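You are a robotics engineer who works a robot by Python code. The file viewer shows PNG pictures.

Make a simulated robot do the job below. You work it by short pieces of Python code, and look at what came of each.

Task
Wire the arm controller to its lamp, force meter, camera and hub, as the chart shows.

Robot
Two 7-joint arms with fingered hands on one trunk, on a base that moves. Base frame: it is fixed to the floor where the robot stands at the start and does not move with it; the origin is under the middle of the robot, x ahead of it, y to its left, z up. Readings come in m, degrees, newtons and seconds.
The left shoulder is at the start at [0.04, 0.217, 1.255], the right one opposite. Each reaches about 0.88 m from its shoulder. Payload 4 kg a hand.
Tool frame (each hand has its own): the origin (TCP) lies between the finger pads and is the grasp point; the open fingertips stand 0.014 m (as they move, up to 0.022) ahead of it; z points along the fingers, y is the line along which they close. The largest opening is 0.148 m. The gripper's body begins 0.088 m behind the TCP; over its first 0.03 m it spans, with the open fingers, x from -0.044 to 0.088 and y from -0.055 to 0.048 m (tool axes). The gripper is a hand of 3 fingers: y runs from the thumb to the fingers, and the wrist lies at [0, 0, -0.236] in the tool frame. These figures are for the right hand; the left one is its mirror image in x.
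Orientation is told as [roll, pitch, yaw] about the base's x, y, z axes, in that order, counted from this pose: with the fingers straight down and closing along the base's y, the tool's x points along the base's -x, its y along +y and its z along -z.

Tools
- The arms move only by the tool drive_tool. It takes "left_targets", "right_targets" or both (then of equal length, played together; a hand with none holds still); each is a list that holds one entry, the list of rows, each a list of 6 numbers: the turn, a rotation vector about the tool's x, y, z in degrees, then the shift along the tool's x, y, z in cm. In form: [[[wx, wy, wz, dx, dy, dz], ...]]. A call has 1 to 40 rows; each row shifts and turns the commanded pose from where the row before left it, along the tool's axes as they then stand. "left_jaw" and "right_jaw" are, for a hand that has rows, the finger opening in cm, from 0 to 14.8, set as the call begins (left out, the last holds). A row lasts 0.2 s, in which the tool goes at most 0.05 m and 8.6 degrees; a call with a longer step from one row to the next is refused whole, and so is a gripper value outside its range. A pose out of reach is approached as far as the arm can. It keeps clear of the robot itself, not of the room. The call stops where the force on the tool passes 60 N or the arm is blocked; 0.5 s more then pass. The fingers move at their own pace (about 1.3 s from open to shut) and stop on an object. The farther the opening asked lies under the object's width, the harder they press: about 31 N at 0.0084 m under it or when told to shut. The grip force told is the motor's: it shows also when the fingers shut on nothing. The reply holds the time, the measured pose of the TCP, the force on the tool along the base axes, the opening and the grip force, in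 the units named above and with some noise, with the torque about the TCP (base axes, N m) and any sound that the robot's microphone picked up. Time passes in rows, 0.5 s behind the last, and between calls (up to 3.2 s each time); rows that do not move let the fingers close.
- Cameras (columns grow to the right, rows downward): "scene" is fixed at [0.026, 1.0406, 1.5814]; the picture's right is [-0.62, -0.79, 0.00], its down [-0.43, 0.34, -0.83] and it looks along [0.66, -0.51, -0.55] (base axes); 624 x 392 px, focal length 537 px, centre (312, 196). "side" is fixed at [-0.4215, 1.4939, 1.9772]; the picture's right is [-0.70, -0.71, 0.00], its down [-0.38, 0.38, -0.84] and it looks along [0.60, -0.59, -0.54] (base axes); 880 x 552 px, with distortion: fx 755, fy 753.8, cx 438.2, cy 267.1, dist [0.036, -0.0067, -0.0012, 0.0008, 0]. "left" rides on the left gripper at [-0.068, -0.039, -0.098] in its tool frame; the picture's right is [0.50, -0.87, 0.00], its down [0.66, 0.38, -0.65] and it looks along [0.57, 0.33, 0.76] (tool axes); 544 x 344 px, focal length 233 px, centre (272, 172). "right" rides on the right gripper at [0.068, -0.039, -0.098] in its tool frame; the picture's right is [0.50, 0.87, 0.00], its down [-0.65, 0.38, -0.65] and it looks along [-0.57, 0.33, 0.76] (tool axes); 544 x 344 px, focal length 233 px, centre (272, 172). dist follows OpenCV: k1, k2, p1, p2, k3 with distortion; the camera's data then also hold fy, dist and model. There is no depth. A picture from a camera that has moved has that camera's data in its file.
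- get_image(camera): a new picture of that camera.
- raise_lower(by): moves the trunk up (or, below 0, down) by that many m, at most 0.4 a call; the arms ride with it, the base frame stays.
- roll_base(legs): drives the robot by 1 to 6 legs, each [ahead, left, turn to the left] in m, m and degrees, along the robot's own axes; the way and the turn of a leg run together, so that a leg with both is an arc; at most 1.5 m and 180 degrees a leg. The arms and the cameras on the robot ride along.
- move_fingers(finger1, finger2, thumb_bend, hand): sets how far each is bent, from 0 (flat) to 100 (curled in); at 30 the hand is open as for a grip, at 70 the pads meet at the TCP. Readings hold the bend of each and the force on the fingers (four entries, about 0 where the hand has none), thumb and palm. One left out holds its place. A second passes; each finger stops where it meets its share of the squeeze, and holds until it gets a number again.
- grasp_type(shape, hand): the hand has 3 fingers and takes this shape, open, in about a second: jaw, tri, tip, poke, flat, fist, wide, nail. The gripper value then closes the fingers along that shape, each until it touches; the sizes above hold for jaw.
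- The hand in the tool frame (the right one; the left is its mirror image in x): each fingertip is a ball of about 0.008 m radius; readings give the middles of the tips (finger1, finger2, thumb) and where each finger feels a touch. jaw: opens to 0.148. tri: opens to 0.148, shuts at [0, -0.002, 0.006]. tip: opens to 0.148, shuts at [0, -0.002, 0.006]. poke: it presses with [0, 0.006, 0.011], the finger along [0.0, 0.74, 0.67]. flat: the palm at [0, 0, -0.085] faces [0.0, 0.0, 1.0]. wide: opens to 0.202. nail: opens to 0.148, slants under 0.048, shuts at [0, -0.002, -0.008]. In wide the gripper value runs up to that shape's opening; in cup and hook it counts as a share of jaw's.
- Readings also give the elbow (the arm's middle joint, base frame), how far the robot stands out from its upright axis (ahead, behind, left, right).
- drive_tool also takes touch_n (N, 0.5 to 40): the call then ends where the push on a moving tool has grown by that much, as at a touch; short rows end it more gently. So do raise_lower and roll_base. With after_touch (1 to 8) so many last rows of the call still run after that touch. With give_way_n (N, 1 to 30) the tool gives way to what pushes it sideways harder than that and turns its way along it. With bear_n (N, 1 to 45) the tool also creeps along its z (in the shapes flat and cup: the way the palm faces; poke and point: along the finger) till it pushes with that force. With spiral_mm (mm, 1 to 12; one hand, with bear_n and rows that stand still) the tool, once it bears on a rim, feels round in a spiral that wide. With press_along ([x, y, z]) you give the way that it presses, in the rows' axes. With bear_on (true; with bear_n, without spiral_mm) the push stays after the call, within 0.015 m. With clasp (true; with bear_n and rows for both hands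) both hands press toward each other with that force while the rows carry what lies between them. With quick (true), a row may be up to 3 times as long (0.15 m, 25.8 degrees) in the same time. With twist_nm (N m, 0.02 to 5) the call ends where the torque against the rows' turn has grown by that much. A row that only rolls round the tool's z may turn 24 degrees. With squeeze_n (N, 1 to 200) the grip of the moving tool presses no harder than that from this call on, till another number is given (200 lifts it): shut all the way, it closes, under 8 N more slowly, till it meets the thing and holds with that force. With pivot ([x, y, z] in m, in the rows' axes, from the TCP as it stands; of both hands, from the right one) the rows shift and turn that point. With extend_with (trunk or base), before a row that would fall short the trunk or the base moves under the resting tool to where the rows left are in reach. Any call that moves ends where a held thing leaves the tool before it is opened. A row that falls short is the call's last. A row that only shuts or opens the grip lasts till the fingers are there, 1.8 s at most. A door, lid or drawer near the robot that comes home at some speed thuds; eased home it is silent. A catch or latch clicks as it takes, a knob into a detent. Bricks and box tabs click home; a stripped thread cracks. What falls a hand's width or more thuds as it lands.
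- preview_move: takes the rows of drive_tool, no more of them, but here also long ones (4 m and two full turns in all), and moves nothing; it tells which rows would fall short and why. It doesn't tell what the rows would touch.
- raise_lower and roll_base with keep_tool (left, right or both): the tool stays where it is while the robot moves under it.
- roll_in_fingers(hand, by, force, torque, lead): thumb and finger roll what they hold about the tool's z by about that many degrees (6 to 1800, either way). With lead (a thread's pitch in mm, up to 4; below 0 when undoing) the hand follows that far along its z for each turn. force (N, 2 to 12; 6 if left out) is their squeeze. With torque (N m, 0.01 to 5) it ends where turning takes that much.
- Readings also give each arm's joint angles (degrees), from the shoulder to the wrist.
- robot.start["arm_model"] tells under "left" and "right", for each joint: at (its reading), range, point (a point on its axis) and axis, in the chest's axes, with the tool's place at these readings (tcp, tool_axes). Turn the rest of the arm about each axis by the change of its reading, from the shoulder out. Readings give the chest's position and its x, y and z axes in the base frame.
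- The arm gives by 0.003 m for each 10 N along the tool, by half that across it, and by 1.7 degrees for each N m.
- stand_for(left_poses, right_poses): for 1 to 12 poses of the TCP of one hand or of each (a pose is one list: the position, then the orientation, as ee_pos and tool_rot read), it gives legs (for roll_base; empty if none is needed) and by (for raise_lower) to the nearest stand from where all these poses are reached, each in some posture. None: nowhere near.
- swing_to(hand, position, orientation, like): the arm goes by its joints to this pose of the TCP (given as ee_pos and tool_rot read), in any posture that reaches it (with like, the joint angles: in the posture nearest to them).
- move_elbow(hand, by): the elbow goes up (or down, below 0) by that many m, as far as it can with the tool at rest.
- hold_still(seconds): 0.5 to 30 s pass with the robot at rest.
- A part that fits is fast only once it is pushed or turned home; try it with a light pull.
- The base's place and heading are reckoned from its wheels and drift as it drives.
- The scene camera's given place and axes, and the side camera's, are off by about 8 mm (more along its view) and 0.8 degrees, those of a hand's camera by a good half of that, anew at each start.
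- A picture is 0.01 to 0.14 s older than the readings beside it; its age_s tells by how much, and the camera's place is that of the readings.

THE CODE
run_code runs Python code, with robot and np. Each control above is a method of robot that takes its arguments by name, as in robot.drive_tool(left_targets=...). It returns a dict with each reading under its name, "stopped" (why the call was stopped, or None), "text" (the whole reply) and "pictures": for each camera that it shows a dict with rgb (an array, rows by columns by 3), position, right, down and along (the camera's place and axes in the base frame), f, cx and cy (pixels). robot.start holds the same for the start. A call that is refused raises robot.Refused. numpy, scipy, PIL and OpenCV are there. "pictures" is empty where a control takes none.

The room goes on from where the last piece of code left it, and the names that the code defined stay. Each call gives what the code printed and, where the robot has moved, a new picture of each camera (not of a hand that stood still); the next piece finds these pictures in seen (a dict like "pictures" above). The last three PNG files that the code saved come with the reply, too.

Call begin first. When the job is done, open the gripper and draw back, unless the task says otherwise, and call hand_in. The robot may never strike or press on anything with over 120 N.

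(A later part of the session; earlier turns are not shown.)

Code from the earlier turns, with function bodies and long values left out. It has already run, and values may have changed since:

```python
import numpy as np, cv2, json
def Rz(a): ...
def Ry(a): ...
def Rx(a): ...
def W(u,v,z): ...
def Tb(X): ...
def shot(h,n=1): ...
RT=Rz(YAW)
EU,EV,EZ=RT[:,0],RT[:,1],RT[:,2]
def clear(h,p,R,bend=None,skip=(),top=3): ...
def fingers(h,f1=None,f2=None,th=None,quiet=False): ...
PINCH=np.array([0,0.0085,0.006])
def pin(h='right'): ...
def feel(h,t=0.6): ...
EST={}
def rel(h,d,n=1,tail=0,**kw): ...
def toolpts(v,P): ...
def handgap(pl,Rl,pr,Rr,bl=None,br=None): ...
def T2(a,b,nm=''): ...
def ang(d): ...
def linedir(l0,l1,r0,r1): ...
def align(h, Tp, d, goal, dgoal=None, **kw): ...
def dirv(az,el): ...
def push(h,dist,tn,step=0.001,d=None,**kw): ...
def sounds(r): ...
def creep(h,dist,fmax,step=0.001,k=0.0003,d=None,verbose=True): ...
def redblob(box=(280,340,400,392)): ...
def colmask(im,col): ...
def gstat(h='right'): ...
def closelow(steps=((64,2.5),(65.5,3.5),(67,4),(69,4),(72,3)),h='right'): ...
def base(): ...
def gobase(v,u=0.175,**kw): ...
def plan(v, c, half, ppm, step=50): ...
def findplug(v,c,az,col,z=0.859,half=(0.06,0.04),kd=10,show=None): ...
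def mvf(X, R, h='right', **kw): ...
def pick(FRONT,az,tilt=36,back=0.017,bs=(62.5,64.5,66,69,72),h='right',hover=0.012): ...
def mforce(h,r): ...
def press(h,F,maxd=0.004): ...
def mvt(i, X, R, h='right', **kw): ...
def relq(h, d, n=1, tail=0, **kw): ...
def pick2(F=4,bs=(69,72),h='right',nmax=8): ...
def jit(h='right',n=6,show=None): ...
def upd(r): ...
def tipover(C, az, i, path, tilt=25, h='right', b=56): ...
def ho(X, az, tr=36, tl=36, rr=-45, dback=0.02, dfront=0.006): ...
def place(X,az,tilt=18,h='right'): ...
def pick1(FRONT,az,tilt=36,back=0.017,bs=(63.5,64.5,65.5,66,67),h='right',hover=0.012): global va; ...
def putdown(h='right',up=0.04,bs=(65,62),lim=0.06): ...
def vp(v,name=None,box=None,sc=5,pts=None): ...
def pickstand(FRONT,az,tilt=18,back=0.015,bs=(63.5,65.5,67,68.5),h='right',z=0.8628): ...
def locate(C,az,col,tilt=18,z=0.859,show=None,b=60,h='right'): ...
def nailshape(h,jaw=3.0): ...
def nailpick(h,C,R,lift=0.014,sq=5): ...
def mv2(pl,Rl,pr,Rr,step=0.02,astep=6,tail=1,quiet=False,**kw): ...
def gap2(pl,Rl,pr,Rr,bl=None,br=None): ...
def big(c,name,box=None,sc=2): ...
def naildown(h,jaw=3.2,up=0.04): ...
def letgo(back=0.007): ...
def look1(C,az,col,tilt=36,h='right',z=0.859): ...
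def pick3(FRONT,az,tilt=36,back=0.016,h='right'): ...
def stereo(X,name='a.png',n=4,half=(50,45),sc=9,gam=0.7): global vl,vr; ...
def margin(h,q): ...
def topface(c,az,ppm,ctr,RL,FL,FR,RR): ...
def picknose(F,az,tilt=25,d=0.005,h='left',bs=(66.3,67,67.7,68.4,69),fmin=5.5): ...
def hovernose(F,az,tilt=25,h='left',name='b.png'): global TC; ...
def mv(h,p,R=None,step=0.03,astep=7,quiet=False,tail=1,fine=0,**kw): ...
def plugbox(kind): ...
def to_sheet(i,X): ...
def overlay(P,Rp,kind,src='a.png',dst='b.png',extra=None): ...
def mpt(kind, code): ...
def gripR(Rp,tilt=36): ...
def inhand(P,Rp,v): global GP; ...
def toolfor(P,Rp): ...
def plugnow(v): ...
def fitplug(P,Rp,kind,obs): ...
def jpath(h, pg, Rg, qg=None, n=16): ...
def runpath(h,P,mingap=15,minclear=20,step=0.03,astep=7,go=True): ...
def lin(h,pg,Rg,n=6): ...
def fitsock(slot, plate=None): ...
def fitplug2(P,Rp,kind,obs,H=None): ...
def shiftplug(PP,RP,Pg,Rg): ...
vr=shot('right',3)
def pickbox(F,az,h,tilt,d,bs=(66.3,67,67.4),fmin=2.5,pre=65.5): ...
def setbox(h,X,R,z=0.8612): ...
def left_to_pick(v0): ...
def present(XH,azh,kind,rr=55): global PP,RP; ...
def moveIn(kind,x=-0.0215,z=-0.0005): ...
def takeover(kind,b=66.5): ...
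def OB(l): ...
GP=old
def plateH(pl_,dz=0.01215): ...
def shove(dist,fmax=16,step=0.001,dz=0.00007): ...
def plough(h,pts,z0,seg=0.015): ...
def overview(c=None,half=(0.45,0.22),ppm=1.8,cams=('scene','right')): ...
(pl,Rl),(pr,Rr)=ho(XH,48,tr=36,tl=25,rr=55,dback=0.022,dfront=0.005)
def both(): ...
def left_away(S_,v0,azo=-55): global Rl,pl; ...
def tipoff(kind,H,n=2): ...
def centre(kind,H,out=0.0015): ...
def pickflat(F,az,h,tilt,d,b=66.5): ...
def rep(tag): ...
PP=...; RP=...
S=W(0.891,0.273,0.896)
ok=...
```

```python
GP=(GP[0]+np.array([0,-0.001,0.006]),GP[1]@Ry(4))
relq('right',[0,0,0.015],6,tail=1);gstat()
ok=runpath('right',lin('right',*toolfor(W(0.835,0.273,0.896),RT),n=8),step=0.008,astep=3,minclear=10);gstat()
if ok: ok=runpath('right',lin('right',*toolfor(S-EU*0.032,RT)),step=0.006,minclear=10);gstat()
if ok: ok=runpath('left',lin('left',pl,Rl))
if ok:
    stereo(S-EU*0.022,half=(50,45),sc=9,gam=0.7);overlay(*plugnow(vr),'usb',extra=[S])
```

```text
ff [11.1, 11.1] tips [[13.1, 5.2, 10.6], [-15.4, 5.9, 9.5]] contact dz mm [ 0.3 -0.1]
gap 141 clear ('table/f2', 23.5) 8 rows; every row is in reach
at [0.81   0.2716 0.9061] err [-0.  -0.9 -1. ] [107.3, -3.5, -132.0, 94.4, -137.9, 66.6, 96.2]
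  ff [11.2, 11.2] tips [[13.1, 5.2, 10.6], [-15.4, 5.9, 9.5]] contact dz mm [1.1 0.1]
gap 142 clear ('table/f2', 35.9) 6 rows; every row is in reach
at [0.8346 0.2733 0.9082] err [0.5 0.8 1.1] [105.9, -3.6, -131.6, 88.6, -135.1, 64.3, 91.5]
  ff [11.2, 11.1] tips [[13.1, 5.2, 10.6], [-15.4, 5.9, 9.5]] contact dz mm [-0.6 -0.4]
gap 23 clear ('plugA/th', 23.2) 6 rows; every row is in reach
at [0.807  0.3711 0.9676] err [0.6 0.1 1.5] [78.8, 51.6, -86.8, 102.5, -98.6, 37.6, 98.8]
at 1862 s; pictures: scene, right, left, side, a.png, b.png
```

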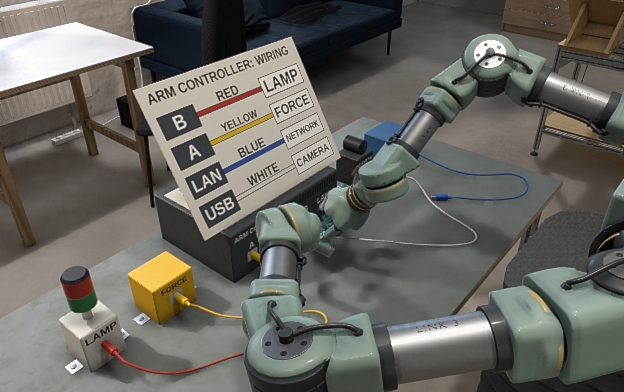

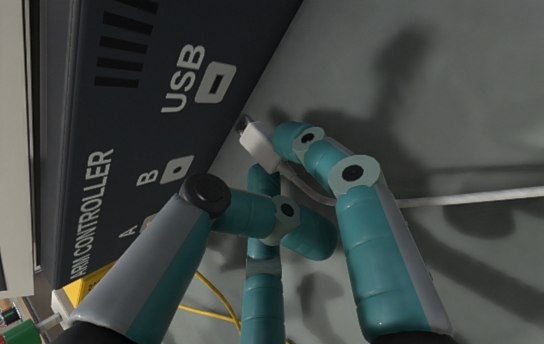

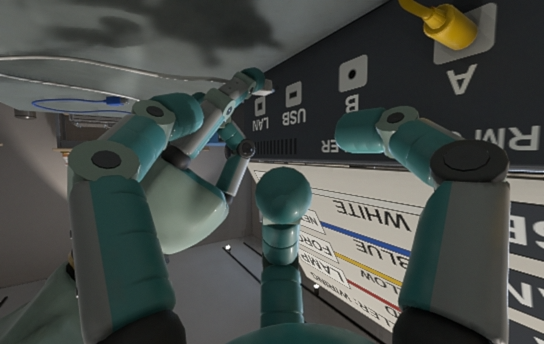

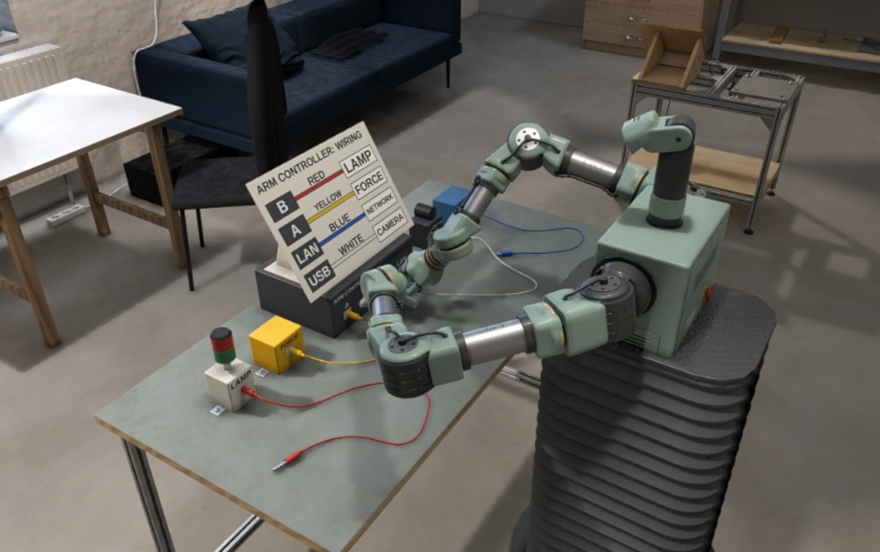

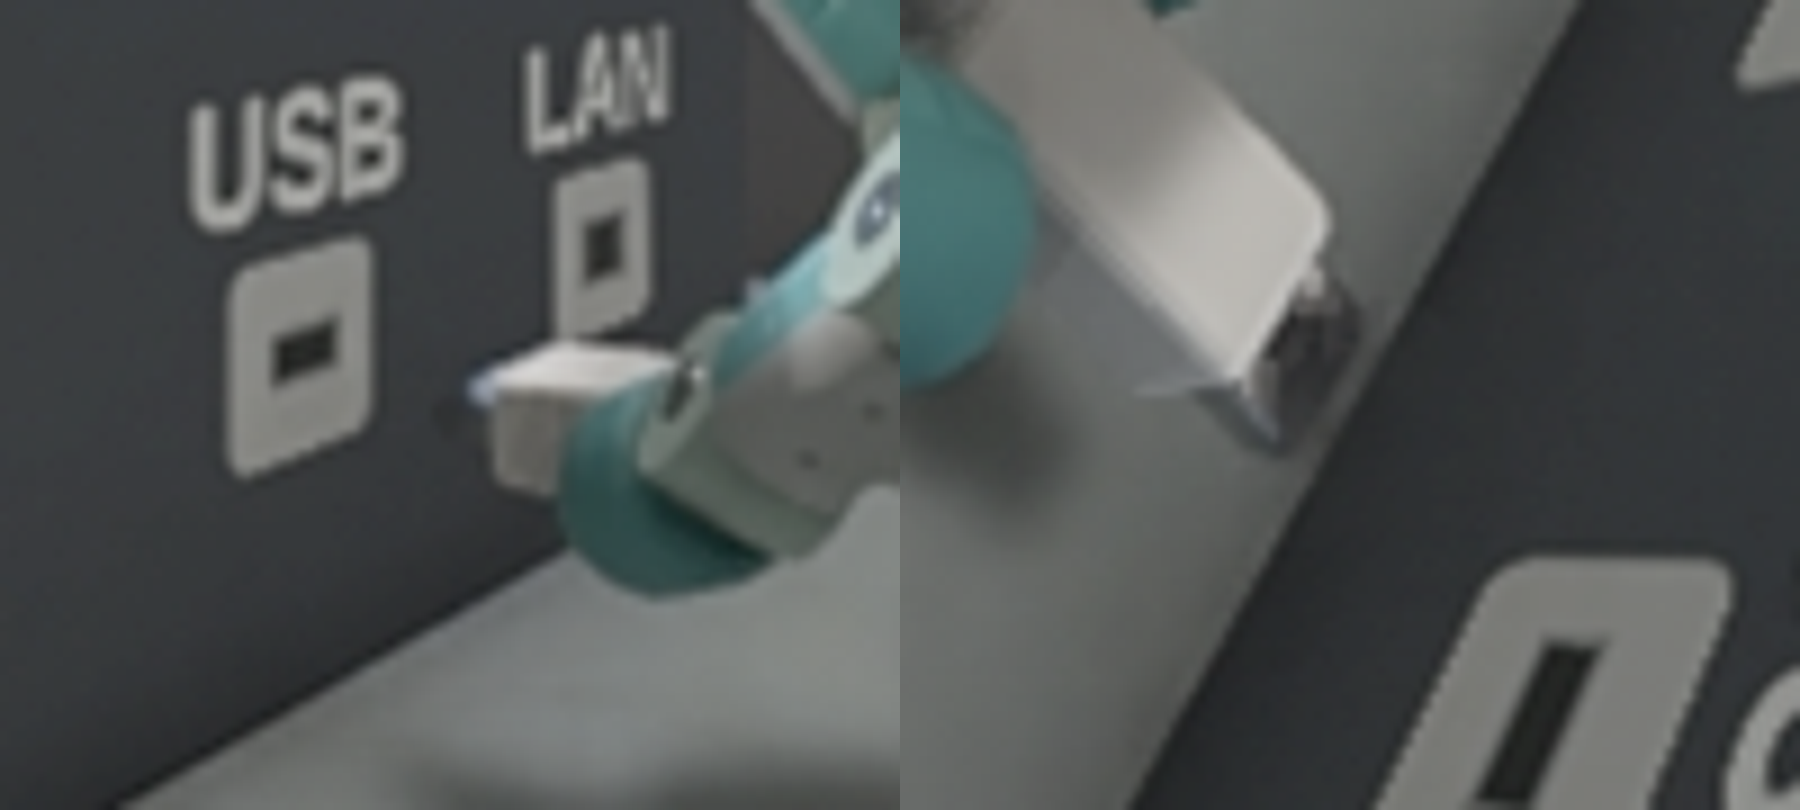

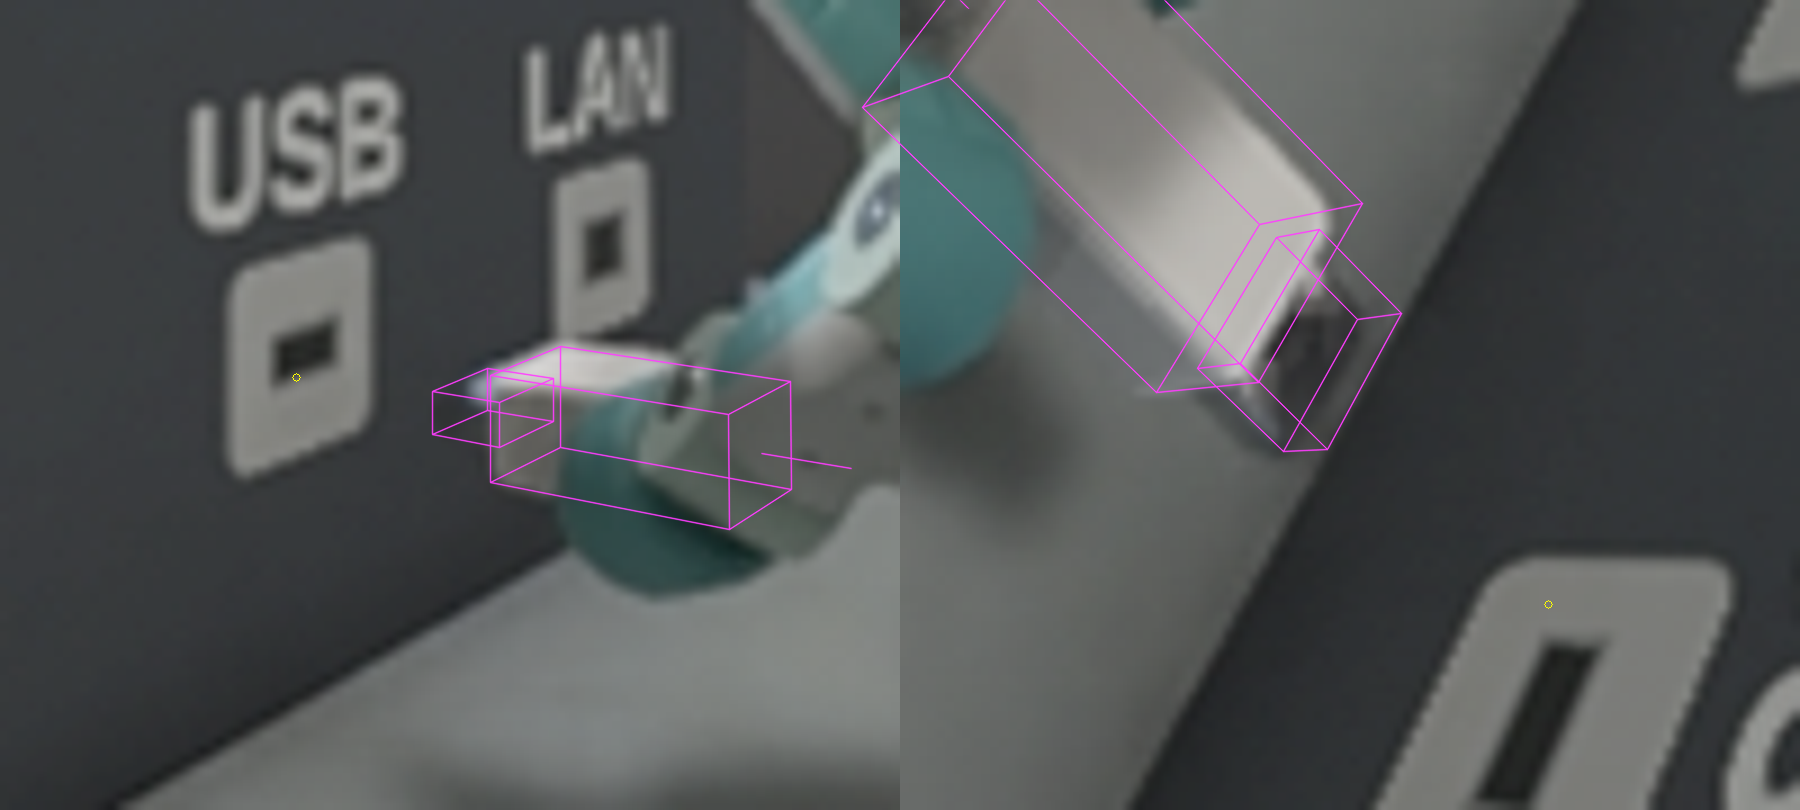

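```python
H=fitsock([((270,338),(1612,640)),((340,315),(1538,805)),((340,367),(1472,803)),((270,390),(1545,638))])
PP,RP=fitplug2(*plugnow(vr),'usb',OB([('f++',(495,388)),('f+-',(497,487)),('f-+',(565,341)),('t++',(447,400)),('t+-',(447,437)),
 ('f-+',(1232,380)),('f--',(1133,393)),('f++',(1335,212)),('t-+',(1283,445)),('t++',(1363,315)),('r-+',(945,70))]),H)
inhand(PP,RP,vr)
RS=RT@Rz(-0.8)@Rx(-1)
p,R=shiftplug(PP,RP,H,RS);print(clear('right',p+EU*0.004,R),handgap(*EST['left'],p,R))
p,R=shiftplug(PP,RP,H-EU*0.017,RS)
mv('right',p,R,step=0.002,astep=1,tail=3,touch_n=2);gstat()
stereo(H-EU*0.018,half=(48,42),sc=9,gam=0.7);overlay(*plugnow(vr),'usb',extra=[H])
```

```text
slot [0.8943 0.266  0.8966] w 13.3 h 6.3 epi [-0.36 -0.36 -0.28 -0.03]
epi mm 0.9 scale 1.008 res px [-0.2 -0.6  0.1 -0.4 -0.1  0.8 -0.   0.   0.2  0.2  0.4  0.1 -0.   0.1 -0.1  0.3  0.5 -0.3 -0.5  0.1 -0.2 -0.3]
plug roll,pitch,yaw [-2.5  1.6 -2. ] tip-slot mm [-27.4   6.2  -0.9]
plug in nominal grip frame: pinch at mm [-27.3  -0.7   1.2] turn deg [-0.1  4.7 -0.7]
[('ctrl/f1', 13.9), ('ctrl/f2', 14.6), ('ctrl/th', 15.1)] 44
right t 1865.4 uvz [0.853  0.2639 0.9075] F [-0.7  0.1  0.1] err mm [-0.3 -2.1 -0.7] deg [-0.2 -0.1 -0.3] stop None
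  ff [11.2, 11.2] tips [[13.1, 5.2, 10.6], [-15.4, 5.9, 9.5]] contact dz mm [0. 0.]
at 1865 s; pictures: scene, right, side, a.png, b.png
```

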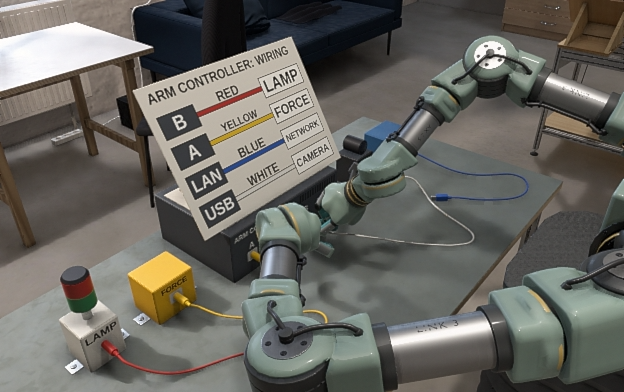

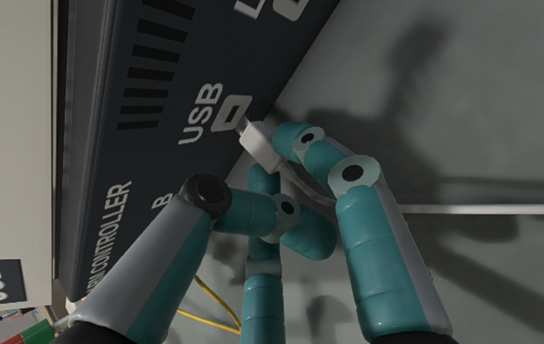

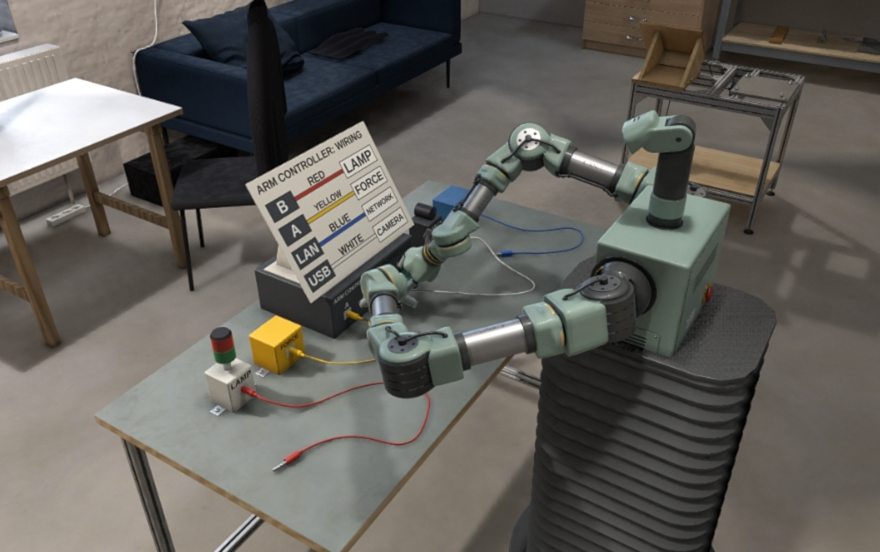

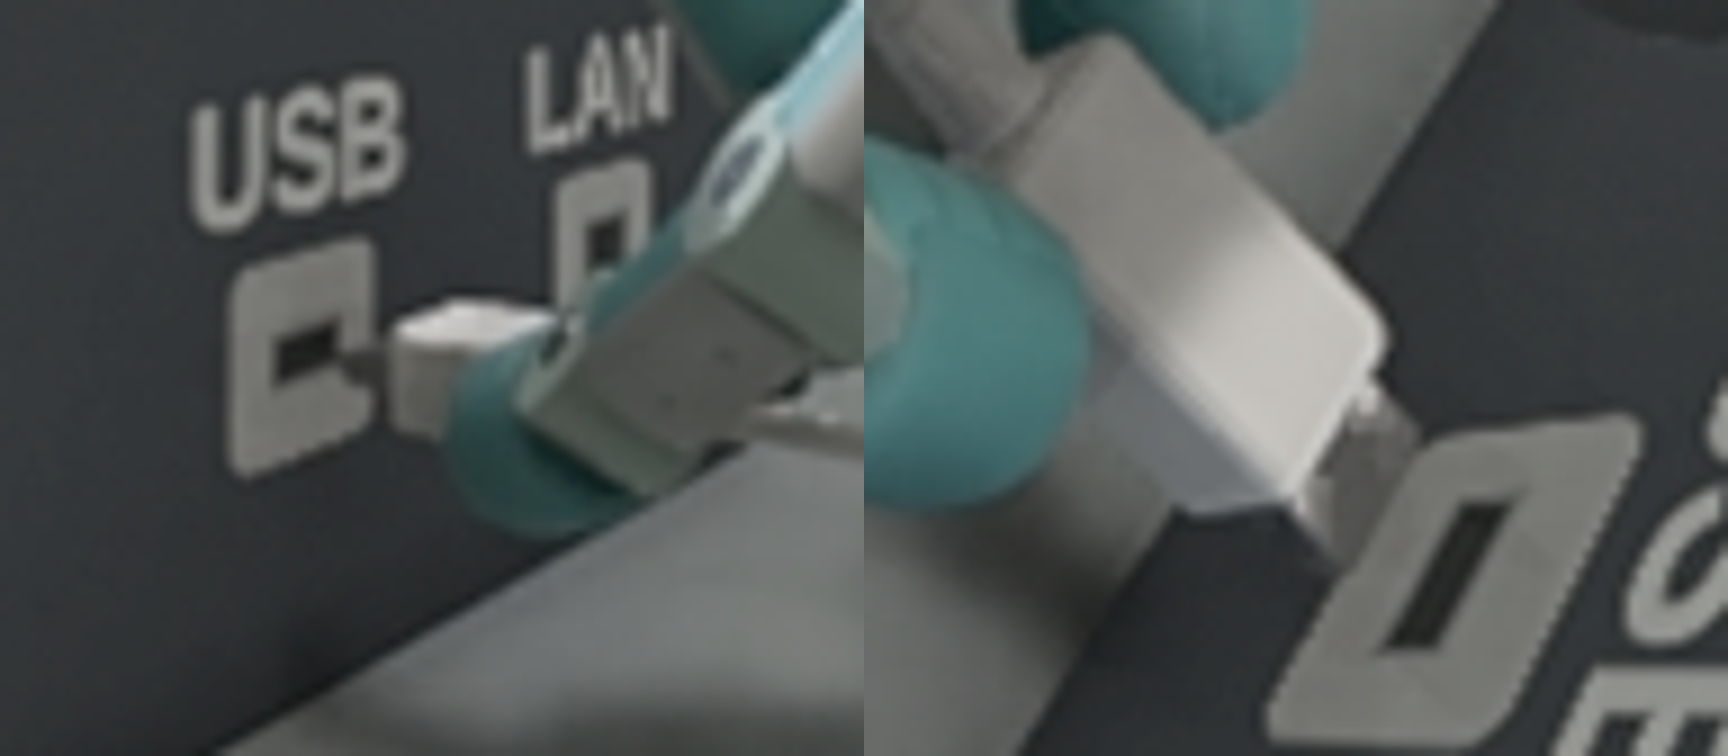

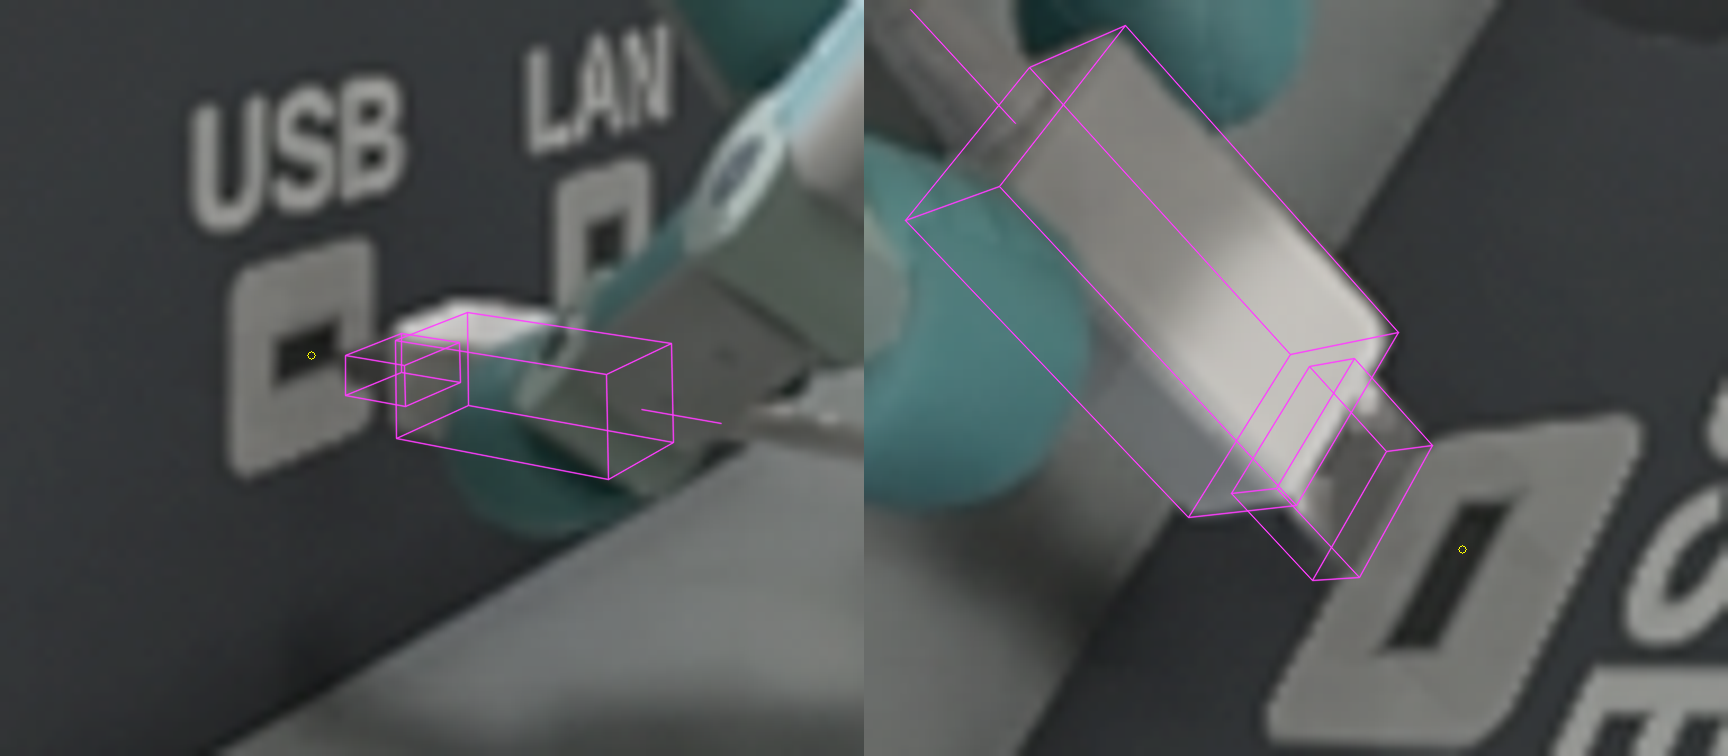

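```python
import inspect
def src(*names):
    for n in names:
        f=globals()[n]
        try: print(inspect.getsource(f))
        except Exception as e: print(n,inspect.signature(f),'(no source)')
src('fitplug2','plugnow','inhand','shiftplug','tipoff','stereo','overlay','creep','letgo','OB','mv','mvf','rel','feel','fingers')
```

```text
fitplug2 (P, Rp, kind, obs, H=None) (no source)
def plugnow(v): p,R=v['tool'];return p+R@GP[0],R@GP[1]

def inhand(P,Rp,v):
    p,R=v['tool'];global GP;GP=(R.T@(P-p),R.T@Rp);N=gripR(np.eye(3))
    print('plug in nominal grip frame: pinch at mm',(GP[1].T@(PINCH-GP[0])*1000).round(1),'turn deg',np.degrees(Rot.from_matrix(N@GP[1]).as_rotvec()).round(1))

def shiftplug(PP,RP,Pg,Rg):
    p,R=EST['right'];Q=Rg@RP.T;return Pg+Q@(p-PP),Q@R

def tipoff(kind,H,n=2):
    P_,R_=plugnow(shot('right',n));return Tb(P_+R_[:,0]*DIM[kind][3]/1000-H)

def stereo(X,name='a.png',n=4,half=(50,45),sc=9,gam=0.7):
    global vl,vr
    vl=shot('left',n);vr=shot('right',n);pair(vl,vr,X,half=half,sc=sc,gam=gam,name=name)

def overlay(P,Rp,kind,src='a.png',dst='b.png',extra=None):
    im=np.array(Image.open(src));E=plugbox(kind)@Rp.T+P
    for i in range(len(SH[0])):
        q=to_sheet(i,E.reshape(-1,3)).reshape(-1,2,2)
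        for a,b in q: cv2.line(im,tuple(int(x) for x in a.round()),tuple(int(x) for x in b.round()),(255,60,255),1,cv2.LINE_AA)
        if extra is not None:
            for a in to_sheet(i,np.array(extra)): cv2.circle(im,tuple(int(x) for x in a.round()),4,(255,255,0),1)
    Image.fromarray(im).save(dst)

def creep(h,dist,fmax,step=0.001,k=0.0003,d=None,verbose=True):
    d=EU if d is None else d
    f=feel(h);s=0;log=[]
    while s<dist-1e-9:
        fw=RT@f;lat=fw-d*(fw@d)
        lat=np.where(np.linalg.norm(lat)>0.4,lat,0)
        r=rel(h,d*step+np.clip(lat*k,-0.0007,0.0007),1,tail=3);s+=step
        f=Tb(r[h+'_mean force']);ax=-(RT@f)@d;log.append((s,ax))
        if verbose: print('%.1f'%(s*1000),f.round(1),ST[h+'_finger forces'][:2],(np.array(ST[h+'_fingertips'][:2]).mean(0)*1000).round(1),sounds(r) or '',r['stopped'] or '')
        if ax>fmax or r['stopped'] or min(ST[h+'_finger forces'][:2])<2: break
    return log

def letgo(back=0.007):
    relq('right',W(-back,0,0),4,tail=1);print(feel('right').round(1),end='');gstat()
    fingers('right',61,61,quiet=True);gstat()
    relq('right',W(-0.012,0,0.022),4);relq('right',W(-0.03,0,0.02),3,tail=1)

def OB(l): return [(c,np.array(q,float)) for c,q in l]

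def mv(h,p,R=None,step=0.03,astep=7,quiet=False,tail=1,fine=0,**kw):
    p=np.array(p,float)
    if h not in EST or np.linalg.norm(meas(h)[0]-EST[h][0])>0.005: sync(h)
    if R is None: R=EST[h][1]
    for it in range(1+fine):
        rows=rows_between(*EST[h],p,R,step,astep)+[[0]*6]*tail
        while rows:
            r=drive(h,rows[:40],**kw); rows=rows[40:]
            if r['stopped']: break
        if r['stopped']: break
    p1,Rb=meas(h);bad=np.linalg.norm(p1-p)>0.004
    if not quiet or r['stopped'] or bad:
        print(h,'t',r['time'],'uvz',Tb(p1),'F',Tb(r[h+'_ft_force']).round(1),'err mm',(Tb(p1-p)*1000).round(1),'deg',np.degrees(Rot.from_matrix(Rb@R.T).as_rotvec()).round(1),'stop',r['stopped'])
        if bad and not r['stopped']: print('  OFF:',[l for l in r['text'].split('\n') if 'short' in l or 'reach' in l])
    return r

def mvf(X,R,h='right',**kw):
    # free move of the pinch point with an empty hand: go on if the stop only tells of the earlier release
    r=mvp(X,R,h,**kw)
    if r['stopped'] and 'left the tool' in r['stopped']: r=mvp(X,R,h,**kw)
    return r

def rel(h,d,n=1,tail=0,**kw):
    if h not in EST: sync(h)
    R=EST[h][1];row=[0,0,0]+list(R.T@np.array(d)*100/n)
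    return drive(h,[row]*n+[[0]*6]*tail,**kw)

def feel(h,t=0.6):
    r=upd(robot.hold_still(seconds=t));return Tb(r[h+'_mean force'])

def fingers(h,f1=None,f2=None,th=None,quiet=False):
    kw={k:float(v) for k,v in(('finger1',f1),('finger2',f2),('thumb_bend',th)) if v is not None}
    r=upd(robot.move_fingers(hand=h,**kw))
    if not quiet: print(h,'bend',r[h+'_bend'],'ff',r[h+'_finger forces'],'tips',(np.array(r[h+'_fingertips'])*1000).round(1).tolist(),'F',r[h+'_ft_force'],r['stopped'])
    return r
at 1865 s; pictures: none, as the robot has not moved
```

```python
H=fitsock([((273,340),(1522,498)),((342,316),(1440,648)),((342,366),(1372,655)),((273,390),(1458,500))])
obs=OB([('f++',(393,333)),('f+-',(393,430)),('f-+',(462,298)),('t++',(350,352)),('t+-',(350,387)),('f-+',(1288,497)),('f--',(1183,518)),('f++',(1390,333)),('t-+',(1343,568)),('t++',(1420,432)),('r++',(1115,30)),('r-+',(1005,182))])
PP,RP=fitplug2(*plugnow(vr),'usb',obs,H)
overlay(PP,RP,'usb',extra=[H])
```

```text
slot [0.895  0.2645 0.8959] w 13.6 h 6.2 epi [-0.62 -0.55 -0.46 -0.06]
epi mm 1.3 scale 1.013 res px [-0.1  0.2  0.2 -0.3 -0.1  0.6 -0.  -0.2  0.1 -0.2  0.6  0.4  0.5 -0.2 -0.2  0.1  0.2 -0.6 -0.8  0.5  0.4 -0.3 -0.6  0. ]
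plug roll,pitch,yaw [-3.1  0.2 -1.2] tip-slot mm [-8.  -1.7  0.5]
at 1865 s; pictures: b.png
```

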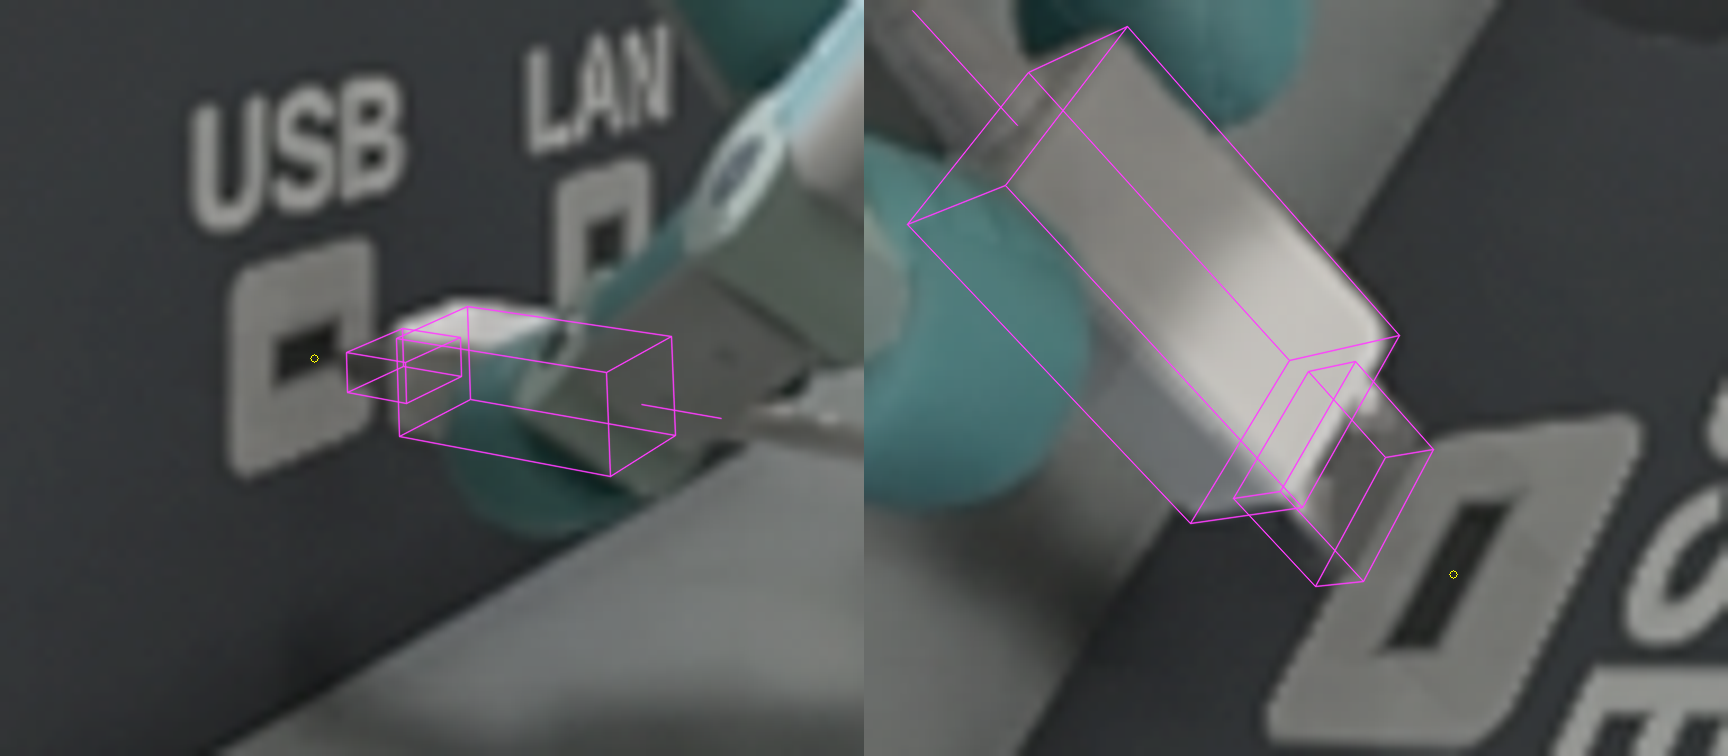

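```python
inhand(PP,RP,vr)
p,R=shiftplug(PP,RP,H-EU*0.0125,RS)
mv('right',p,R,step=0.002,astep=1,tail=3,touch_n=2);gstat()
stereo(H-EU*0.012,half=(48,42),sc=9)
PP,RP=plugnow(vr);overlay(PP,RP,'usb',extra=[H]);print(tipoff('usb',H))
```

```text
plug in nominal grip frame: pinch at mm [-27.4  -0.5   0.7] turn deg [-2.   4.8 -0.8]
right t 1866.8 uvz [0.8566 0.2646 0.9072] F [0.8 0.2 0.6] err mm [-0.8 -1.7 -0.3] deg [-0.2 -0.1 -0.2] stop None
  ff [11.2, 11.0] tips [[13.1, 5.2, 10.6], [-15.4, 5.9, 9.5]] contact dz mm [ 0.9 -0.7]
[-0.004   0.0004  0.0001]
at 1867 s; pictures: scene, right, side, a.png, b.png
```

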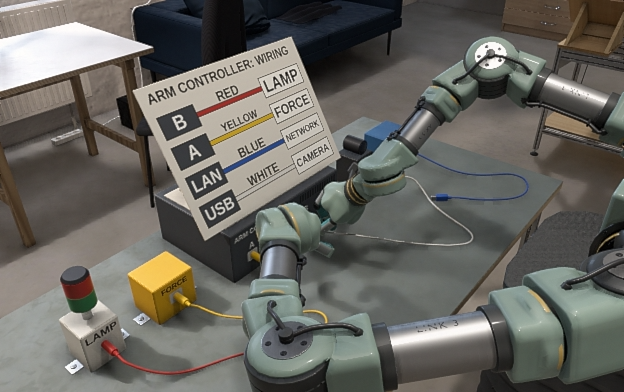

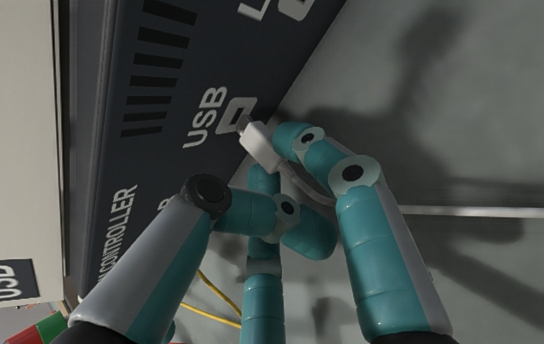

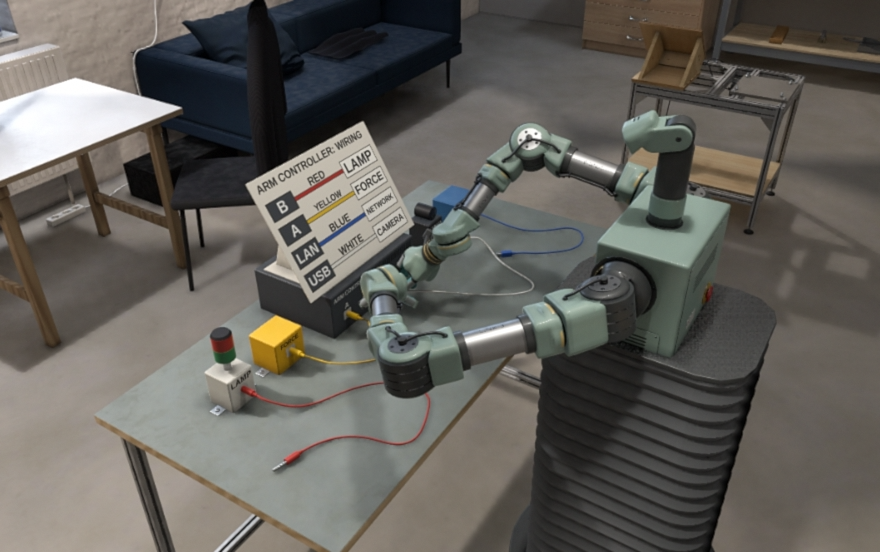

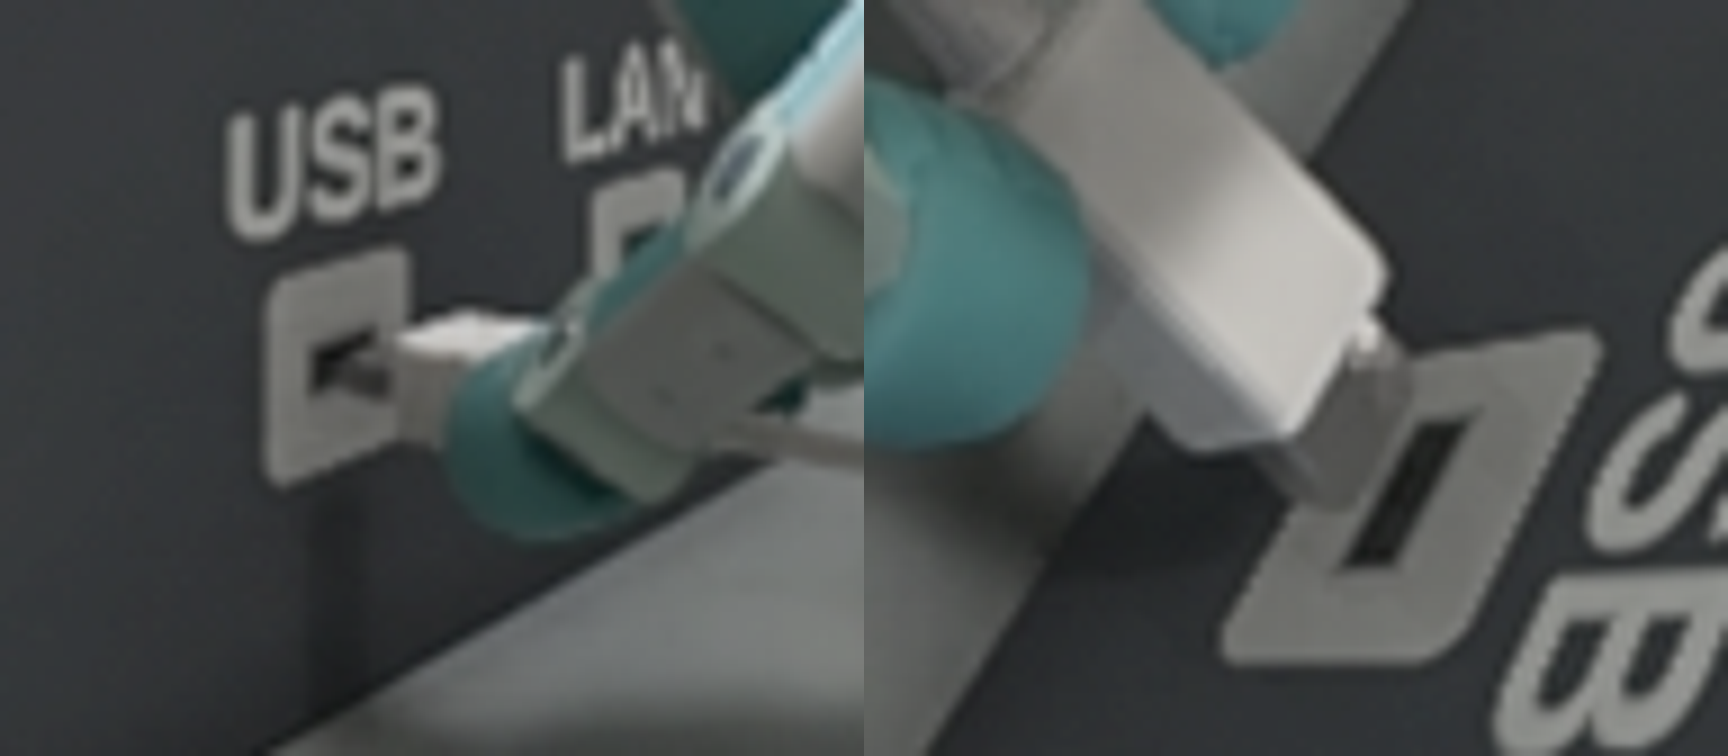

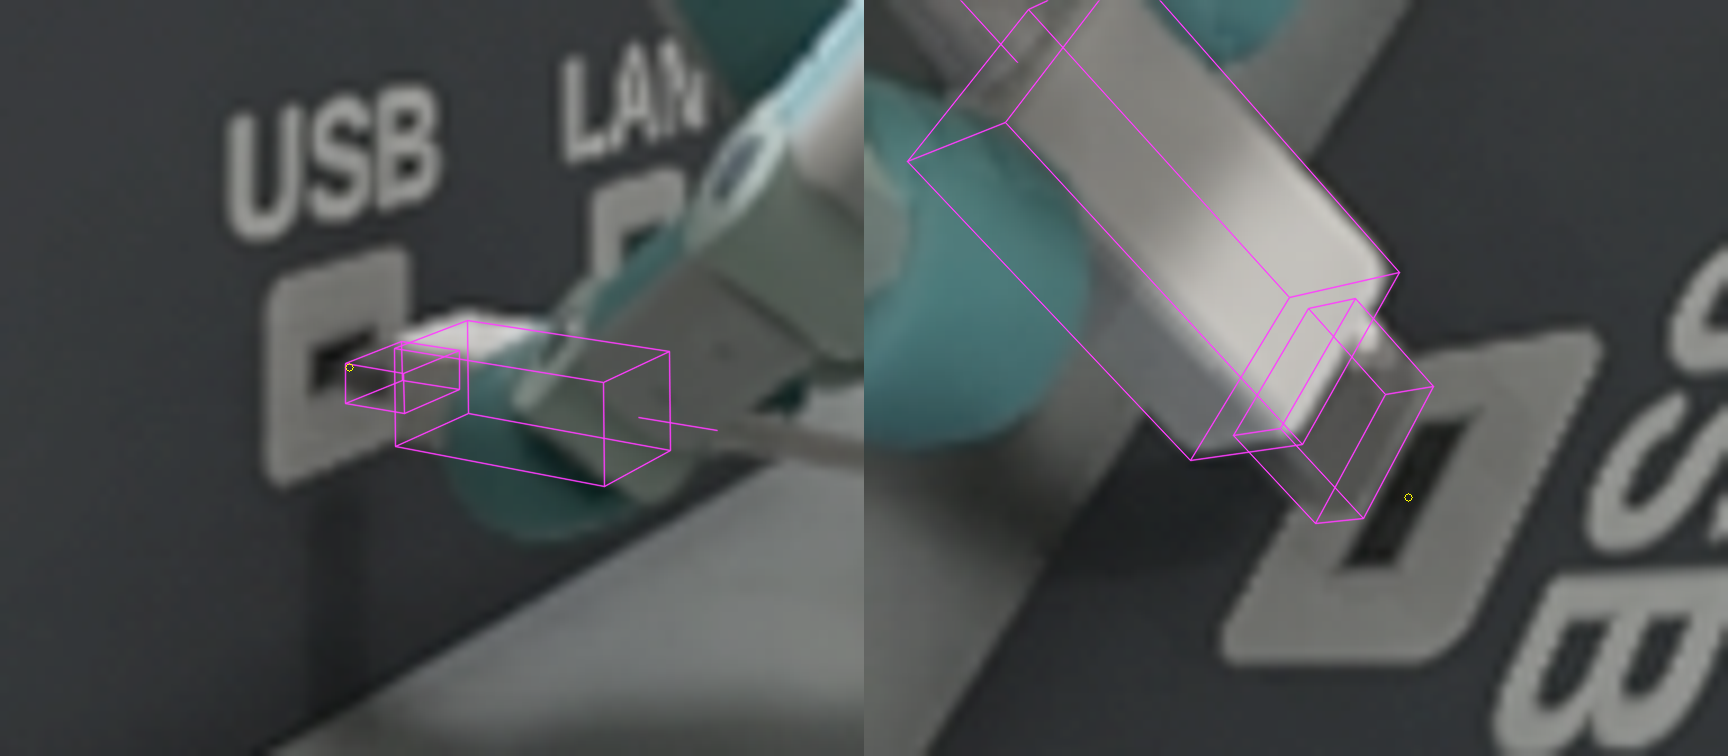

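```python
log=creep('right',0.020,9.5,k=0.00015)
stereo(H-EU*0.010,half=(48,42),sc=9);print(tipoff('usb',H))
```

```text
1.0 [ 0.1  0.2 -0.2] [11.3, 11.2] [-1.2  5.5 10. ]  
2.0 [-0.1 -0.2 -0.1] [11.3, 11.0] [-1.2  5.5 10. ]  
3.0 [-0.3 -0.2  0.2] [11.2, 11.1] [-1.2  5.5 10. ]  
4.0 [-0.7  0.1 -0.3] [11.1, 11.2] [-1.2  5.5 10. ]  
5.0 [-1.1 -0.1  0.1] [11.2, 11.1] [-1.2  6.2 10.1]  
6.0 [-1.9 -0.3  0. ] [11.5, 11.2] [-1.2  6.2 10.1]  
7.0 [-2.6 -0.5 -0. ] [11.6, 11.1] [-0.2  6.6 10.3]  
8.0 [-3.4 -0.6  0.2] [11.7, 11.1] [-0.1  6.6 10.2]  
9.0 [-4.4 -0.2  0.3] [12.0, 11.2] [-0.1  6.6 10.2]  
10.0 [-5.6 -0.6  0.5] [12.0, 11.3] [ 0.   8.2 10. ]  
11.0 [-6.1 -0.7  0.2] [12.1, 11.2] [ 0.   8.2 10. ]  
12.0 [-6.8 -1.1  0.5] [12.4, 11.2] [-0.3  8.4  9.4]  
13.0 [-7.4 -0.4  0.7] [12.2, 11.5] [-0.1  9.4 10.8]  
14.0 [-8.  -0.3  0.3] [12.3, 11.5] [-0.1  9.4 10.8]  
15.0 [-8.5 -0.7  0.5] [12.4, 11.7] [-0.7  9.2 10.9]  
16.0 [-9.9 -0.5  0.6] [12.8, 11.8] [-1.2 10.  10.7]  
[0.0082 0.0012 0.0015]
at 1882 s; pictures: scene, right, side, a.png
```

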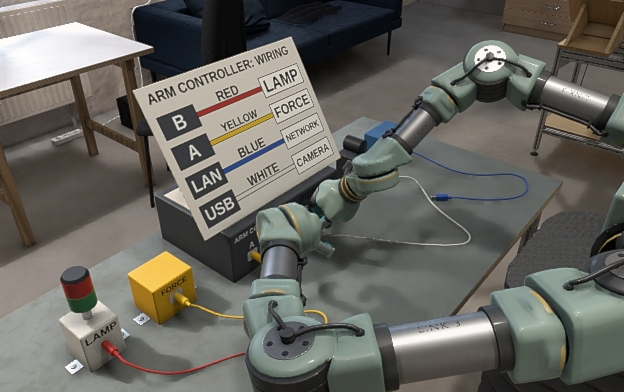

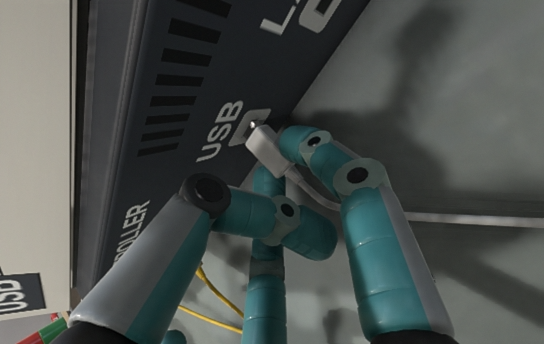

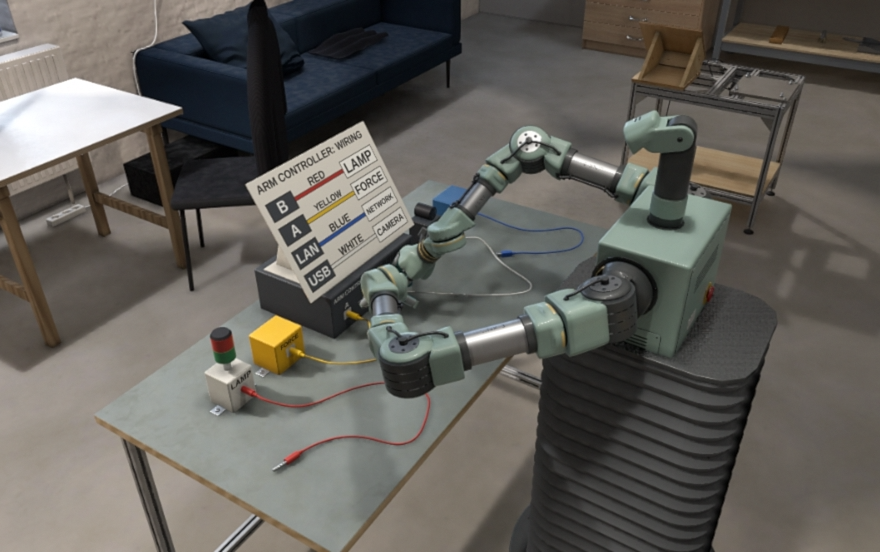

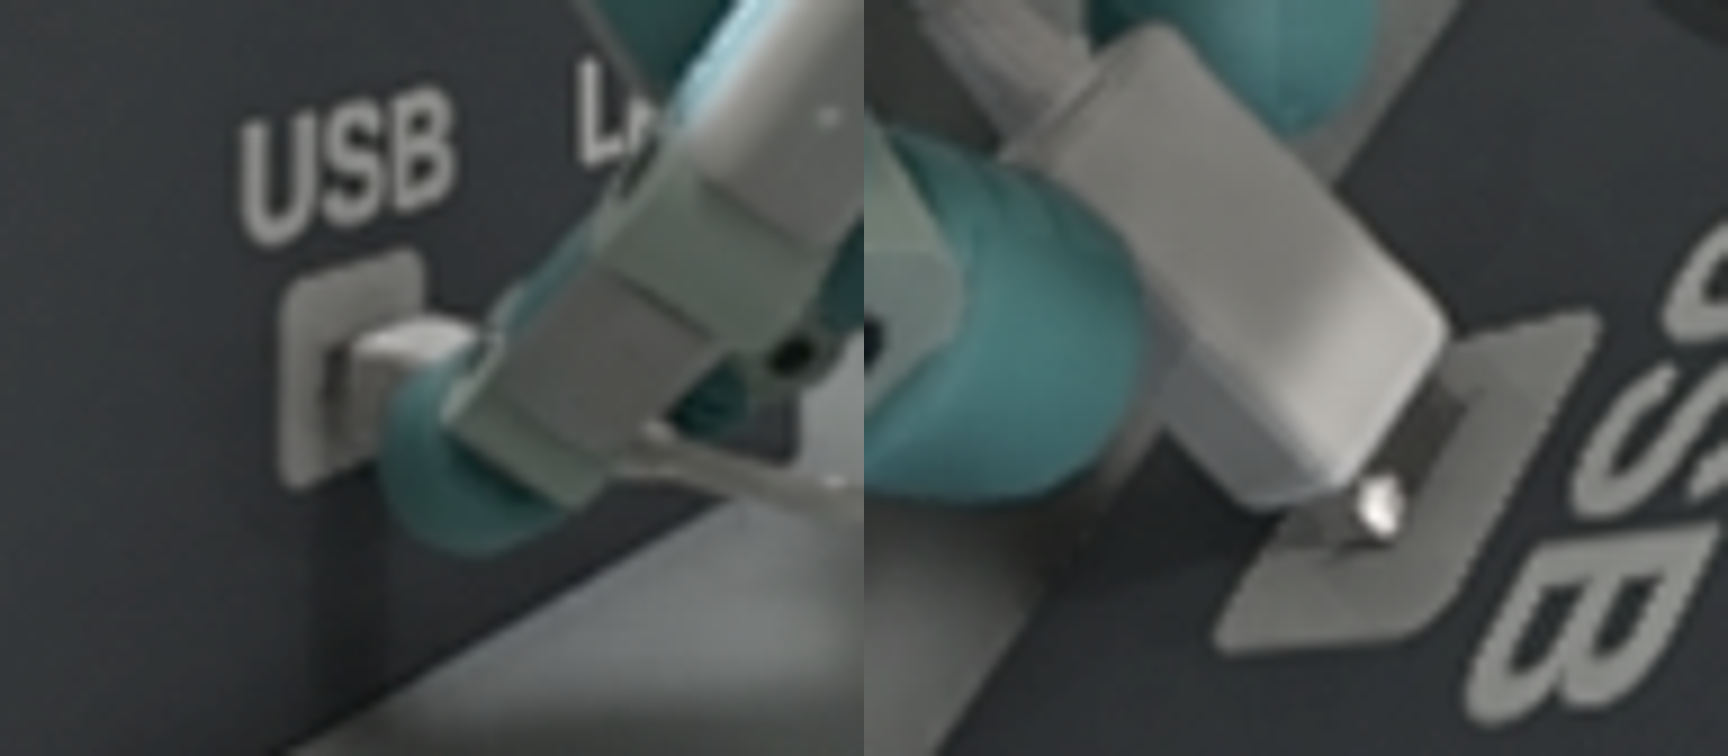

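```python
obs=OB([('f++',(349,347)),('f+-',(349,440)),('f-+',(422,314)),('f-+',(1340,490)),('f--',(1245,515)),('f++',(1452,328)),('r++',(1165,18)),('r-+',(1052,172))])
P0,R0=plugnow(vr)
PP,RP=fitplug2(P0-EU*0.004,R0,'usb',obs,H)
overlay(PP,RP,'usb',extra=[H]);print(feel('right'))
```

```text
epi mm 0.9 scale 1.017 res px [-0.  -0.2  0.  -0.3  0.   0.4  0.8  0.1 -0.  -0.2 -0.7  0.   0.5  0.3 -0.6 -0.2]
plug roll,pitch,yaw [-1.7 -0.6 -1.1] tip-slot mm [ 4.2  0.7 -0.3]
[-9.7698 -0.2564  0.29  ]
at 1883 s; pictures: scene, side, b.png
```

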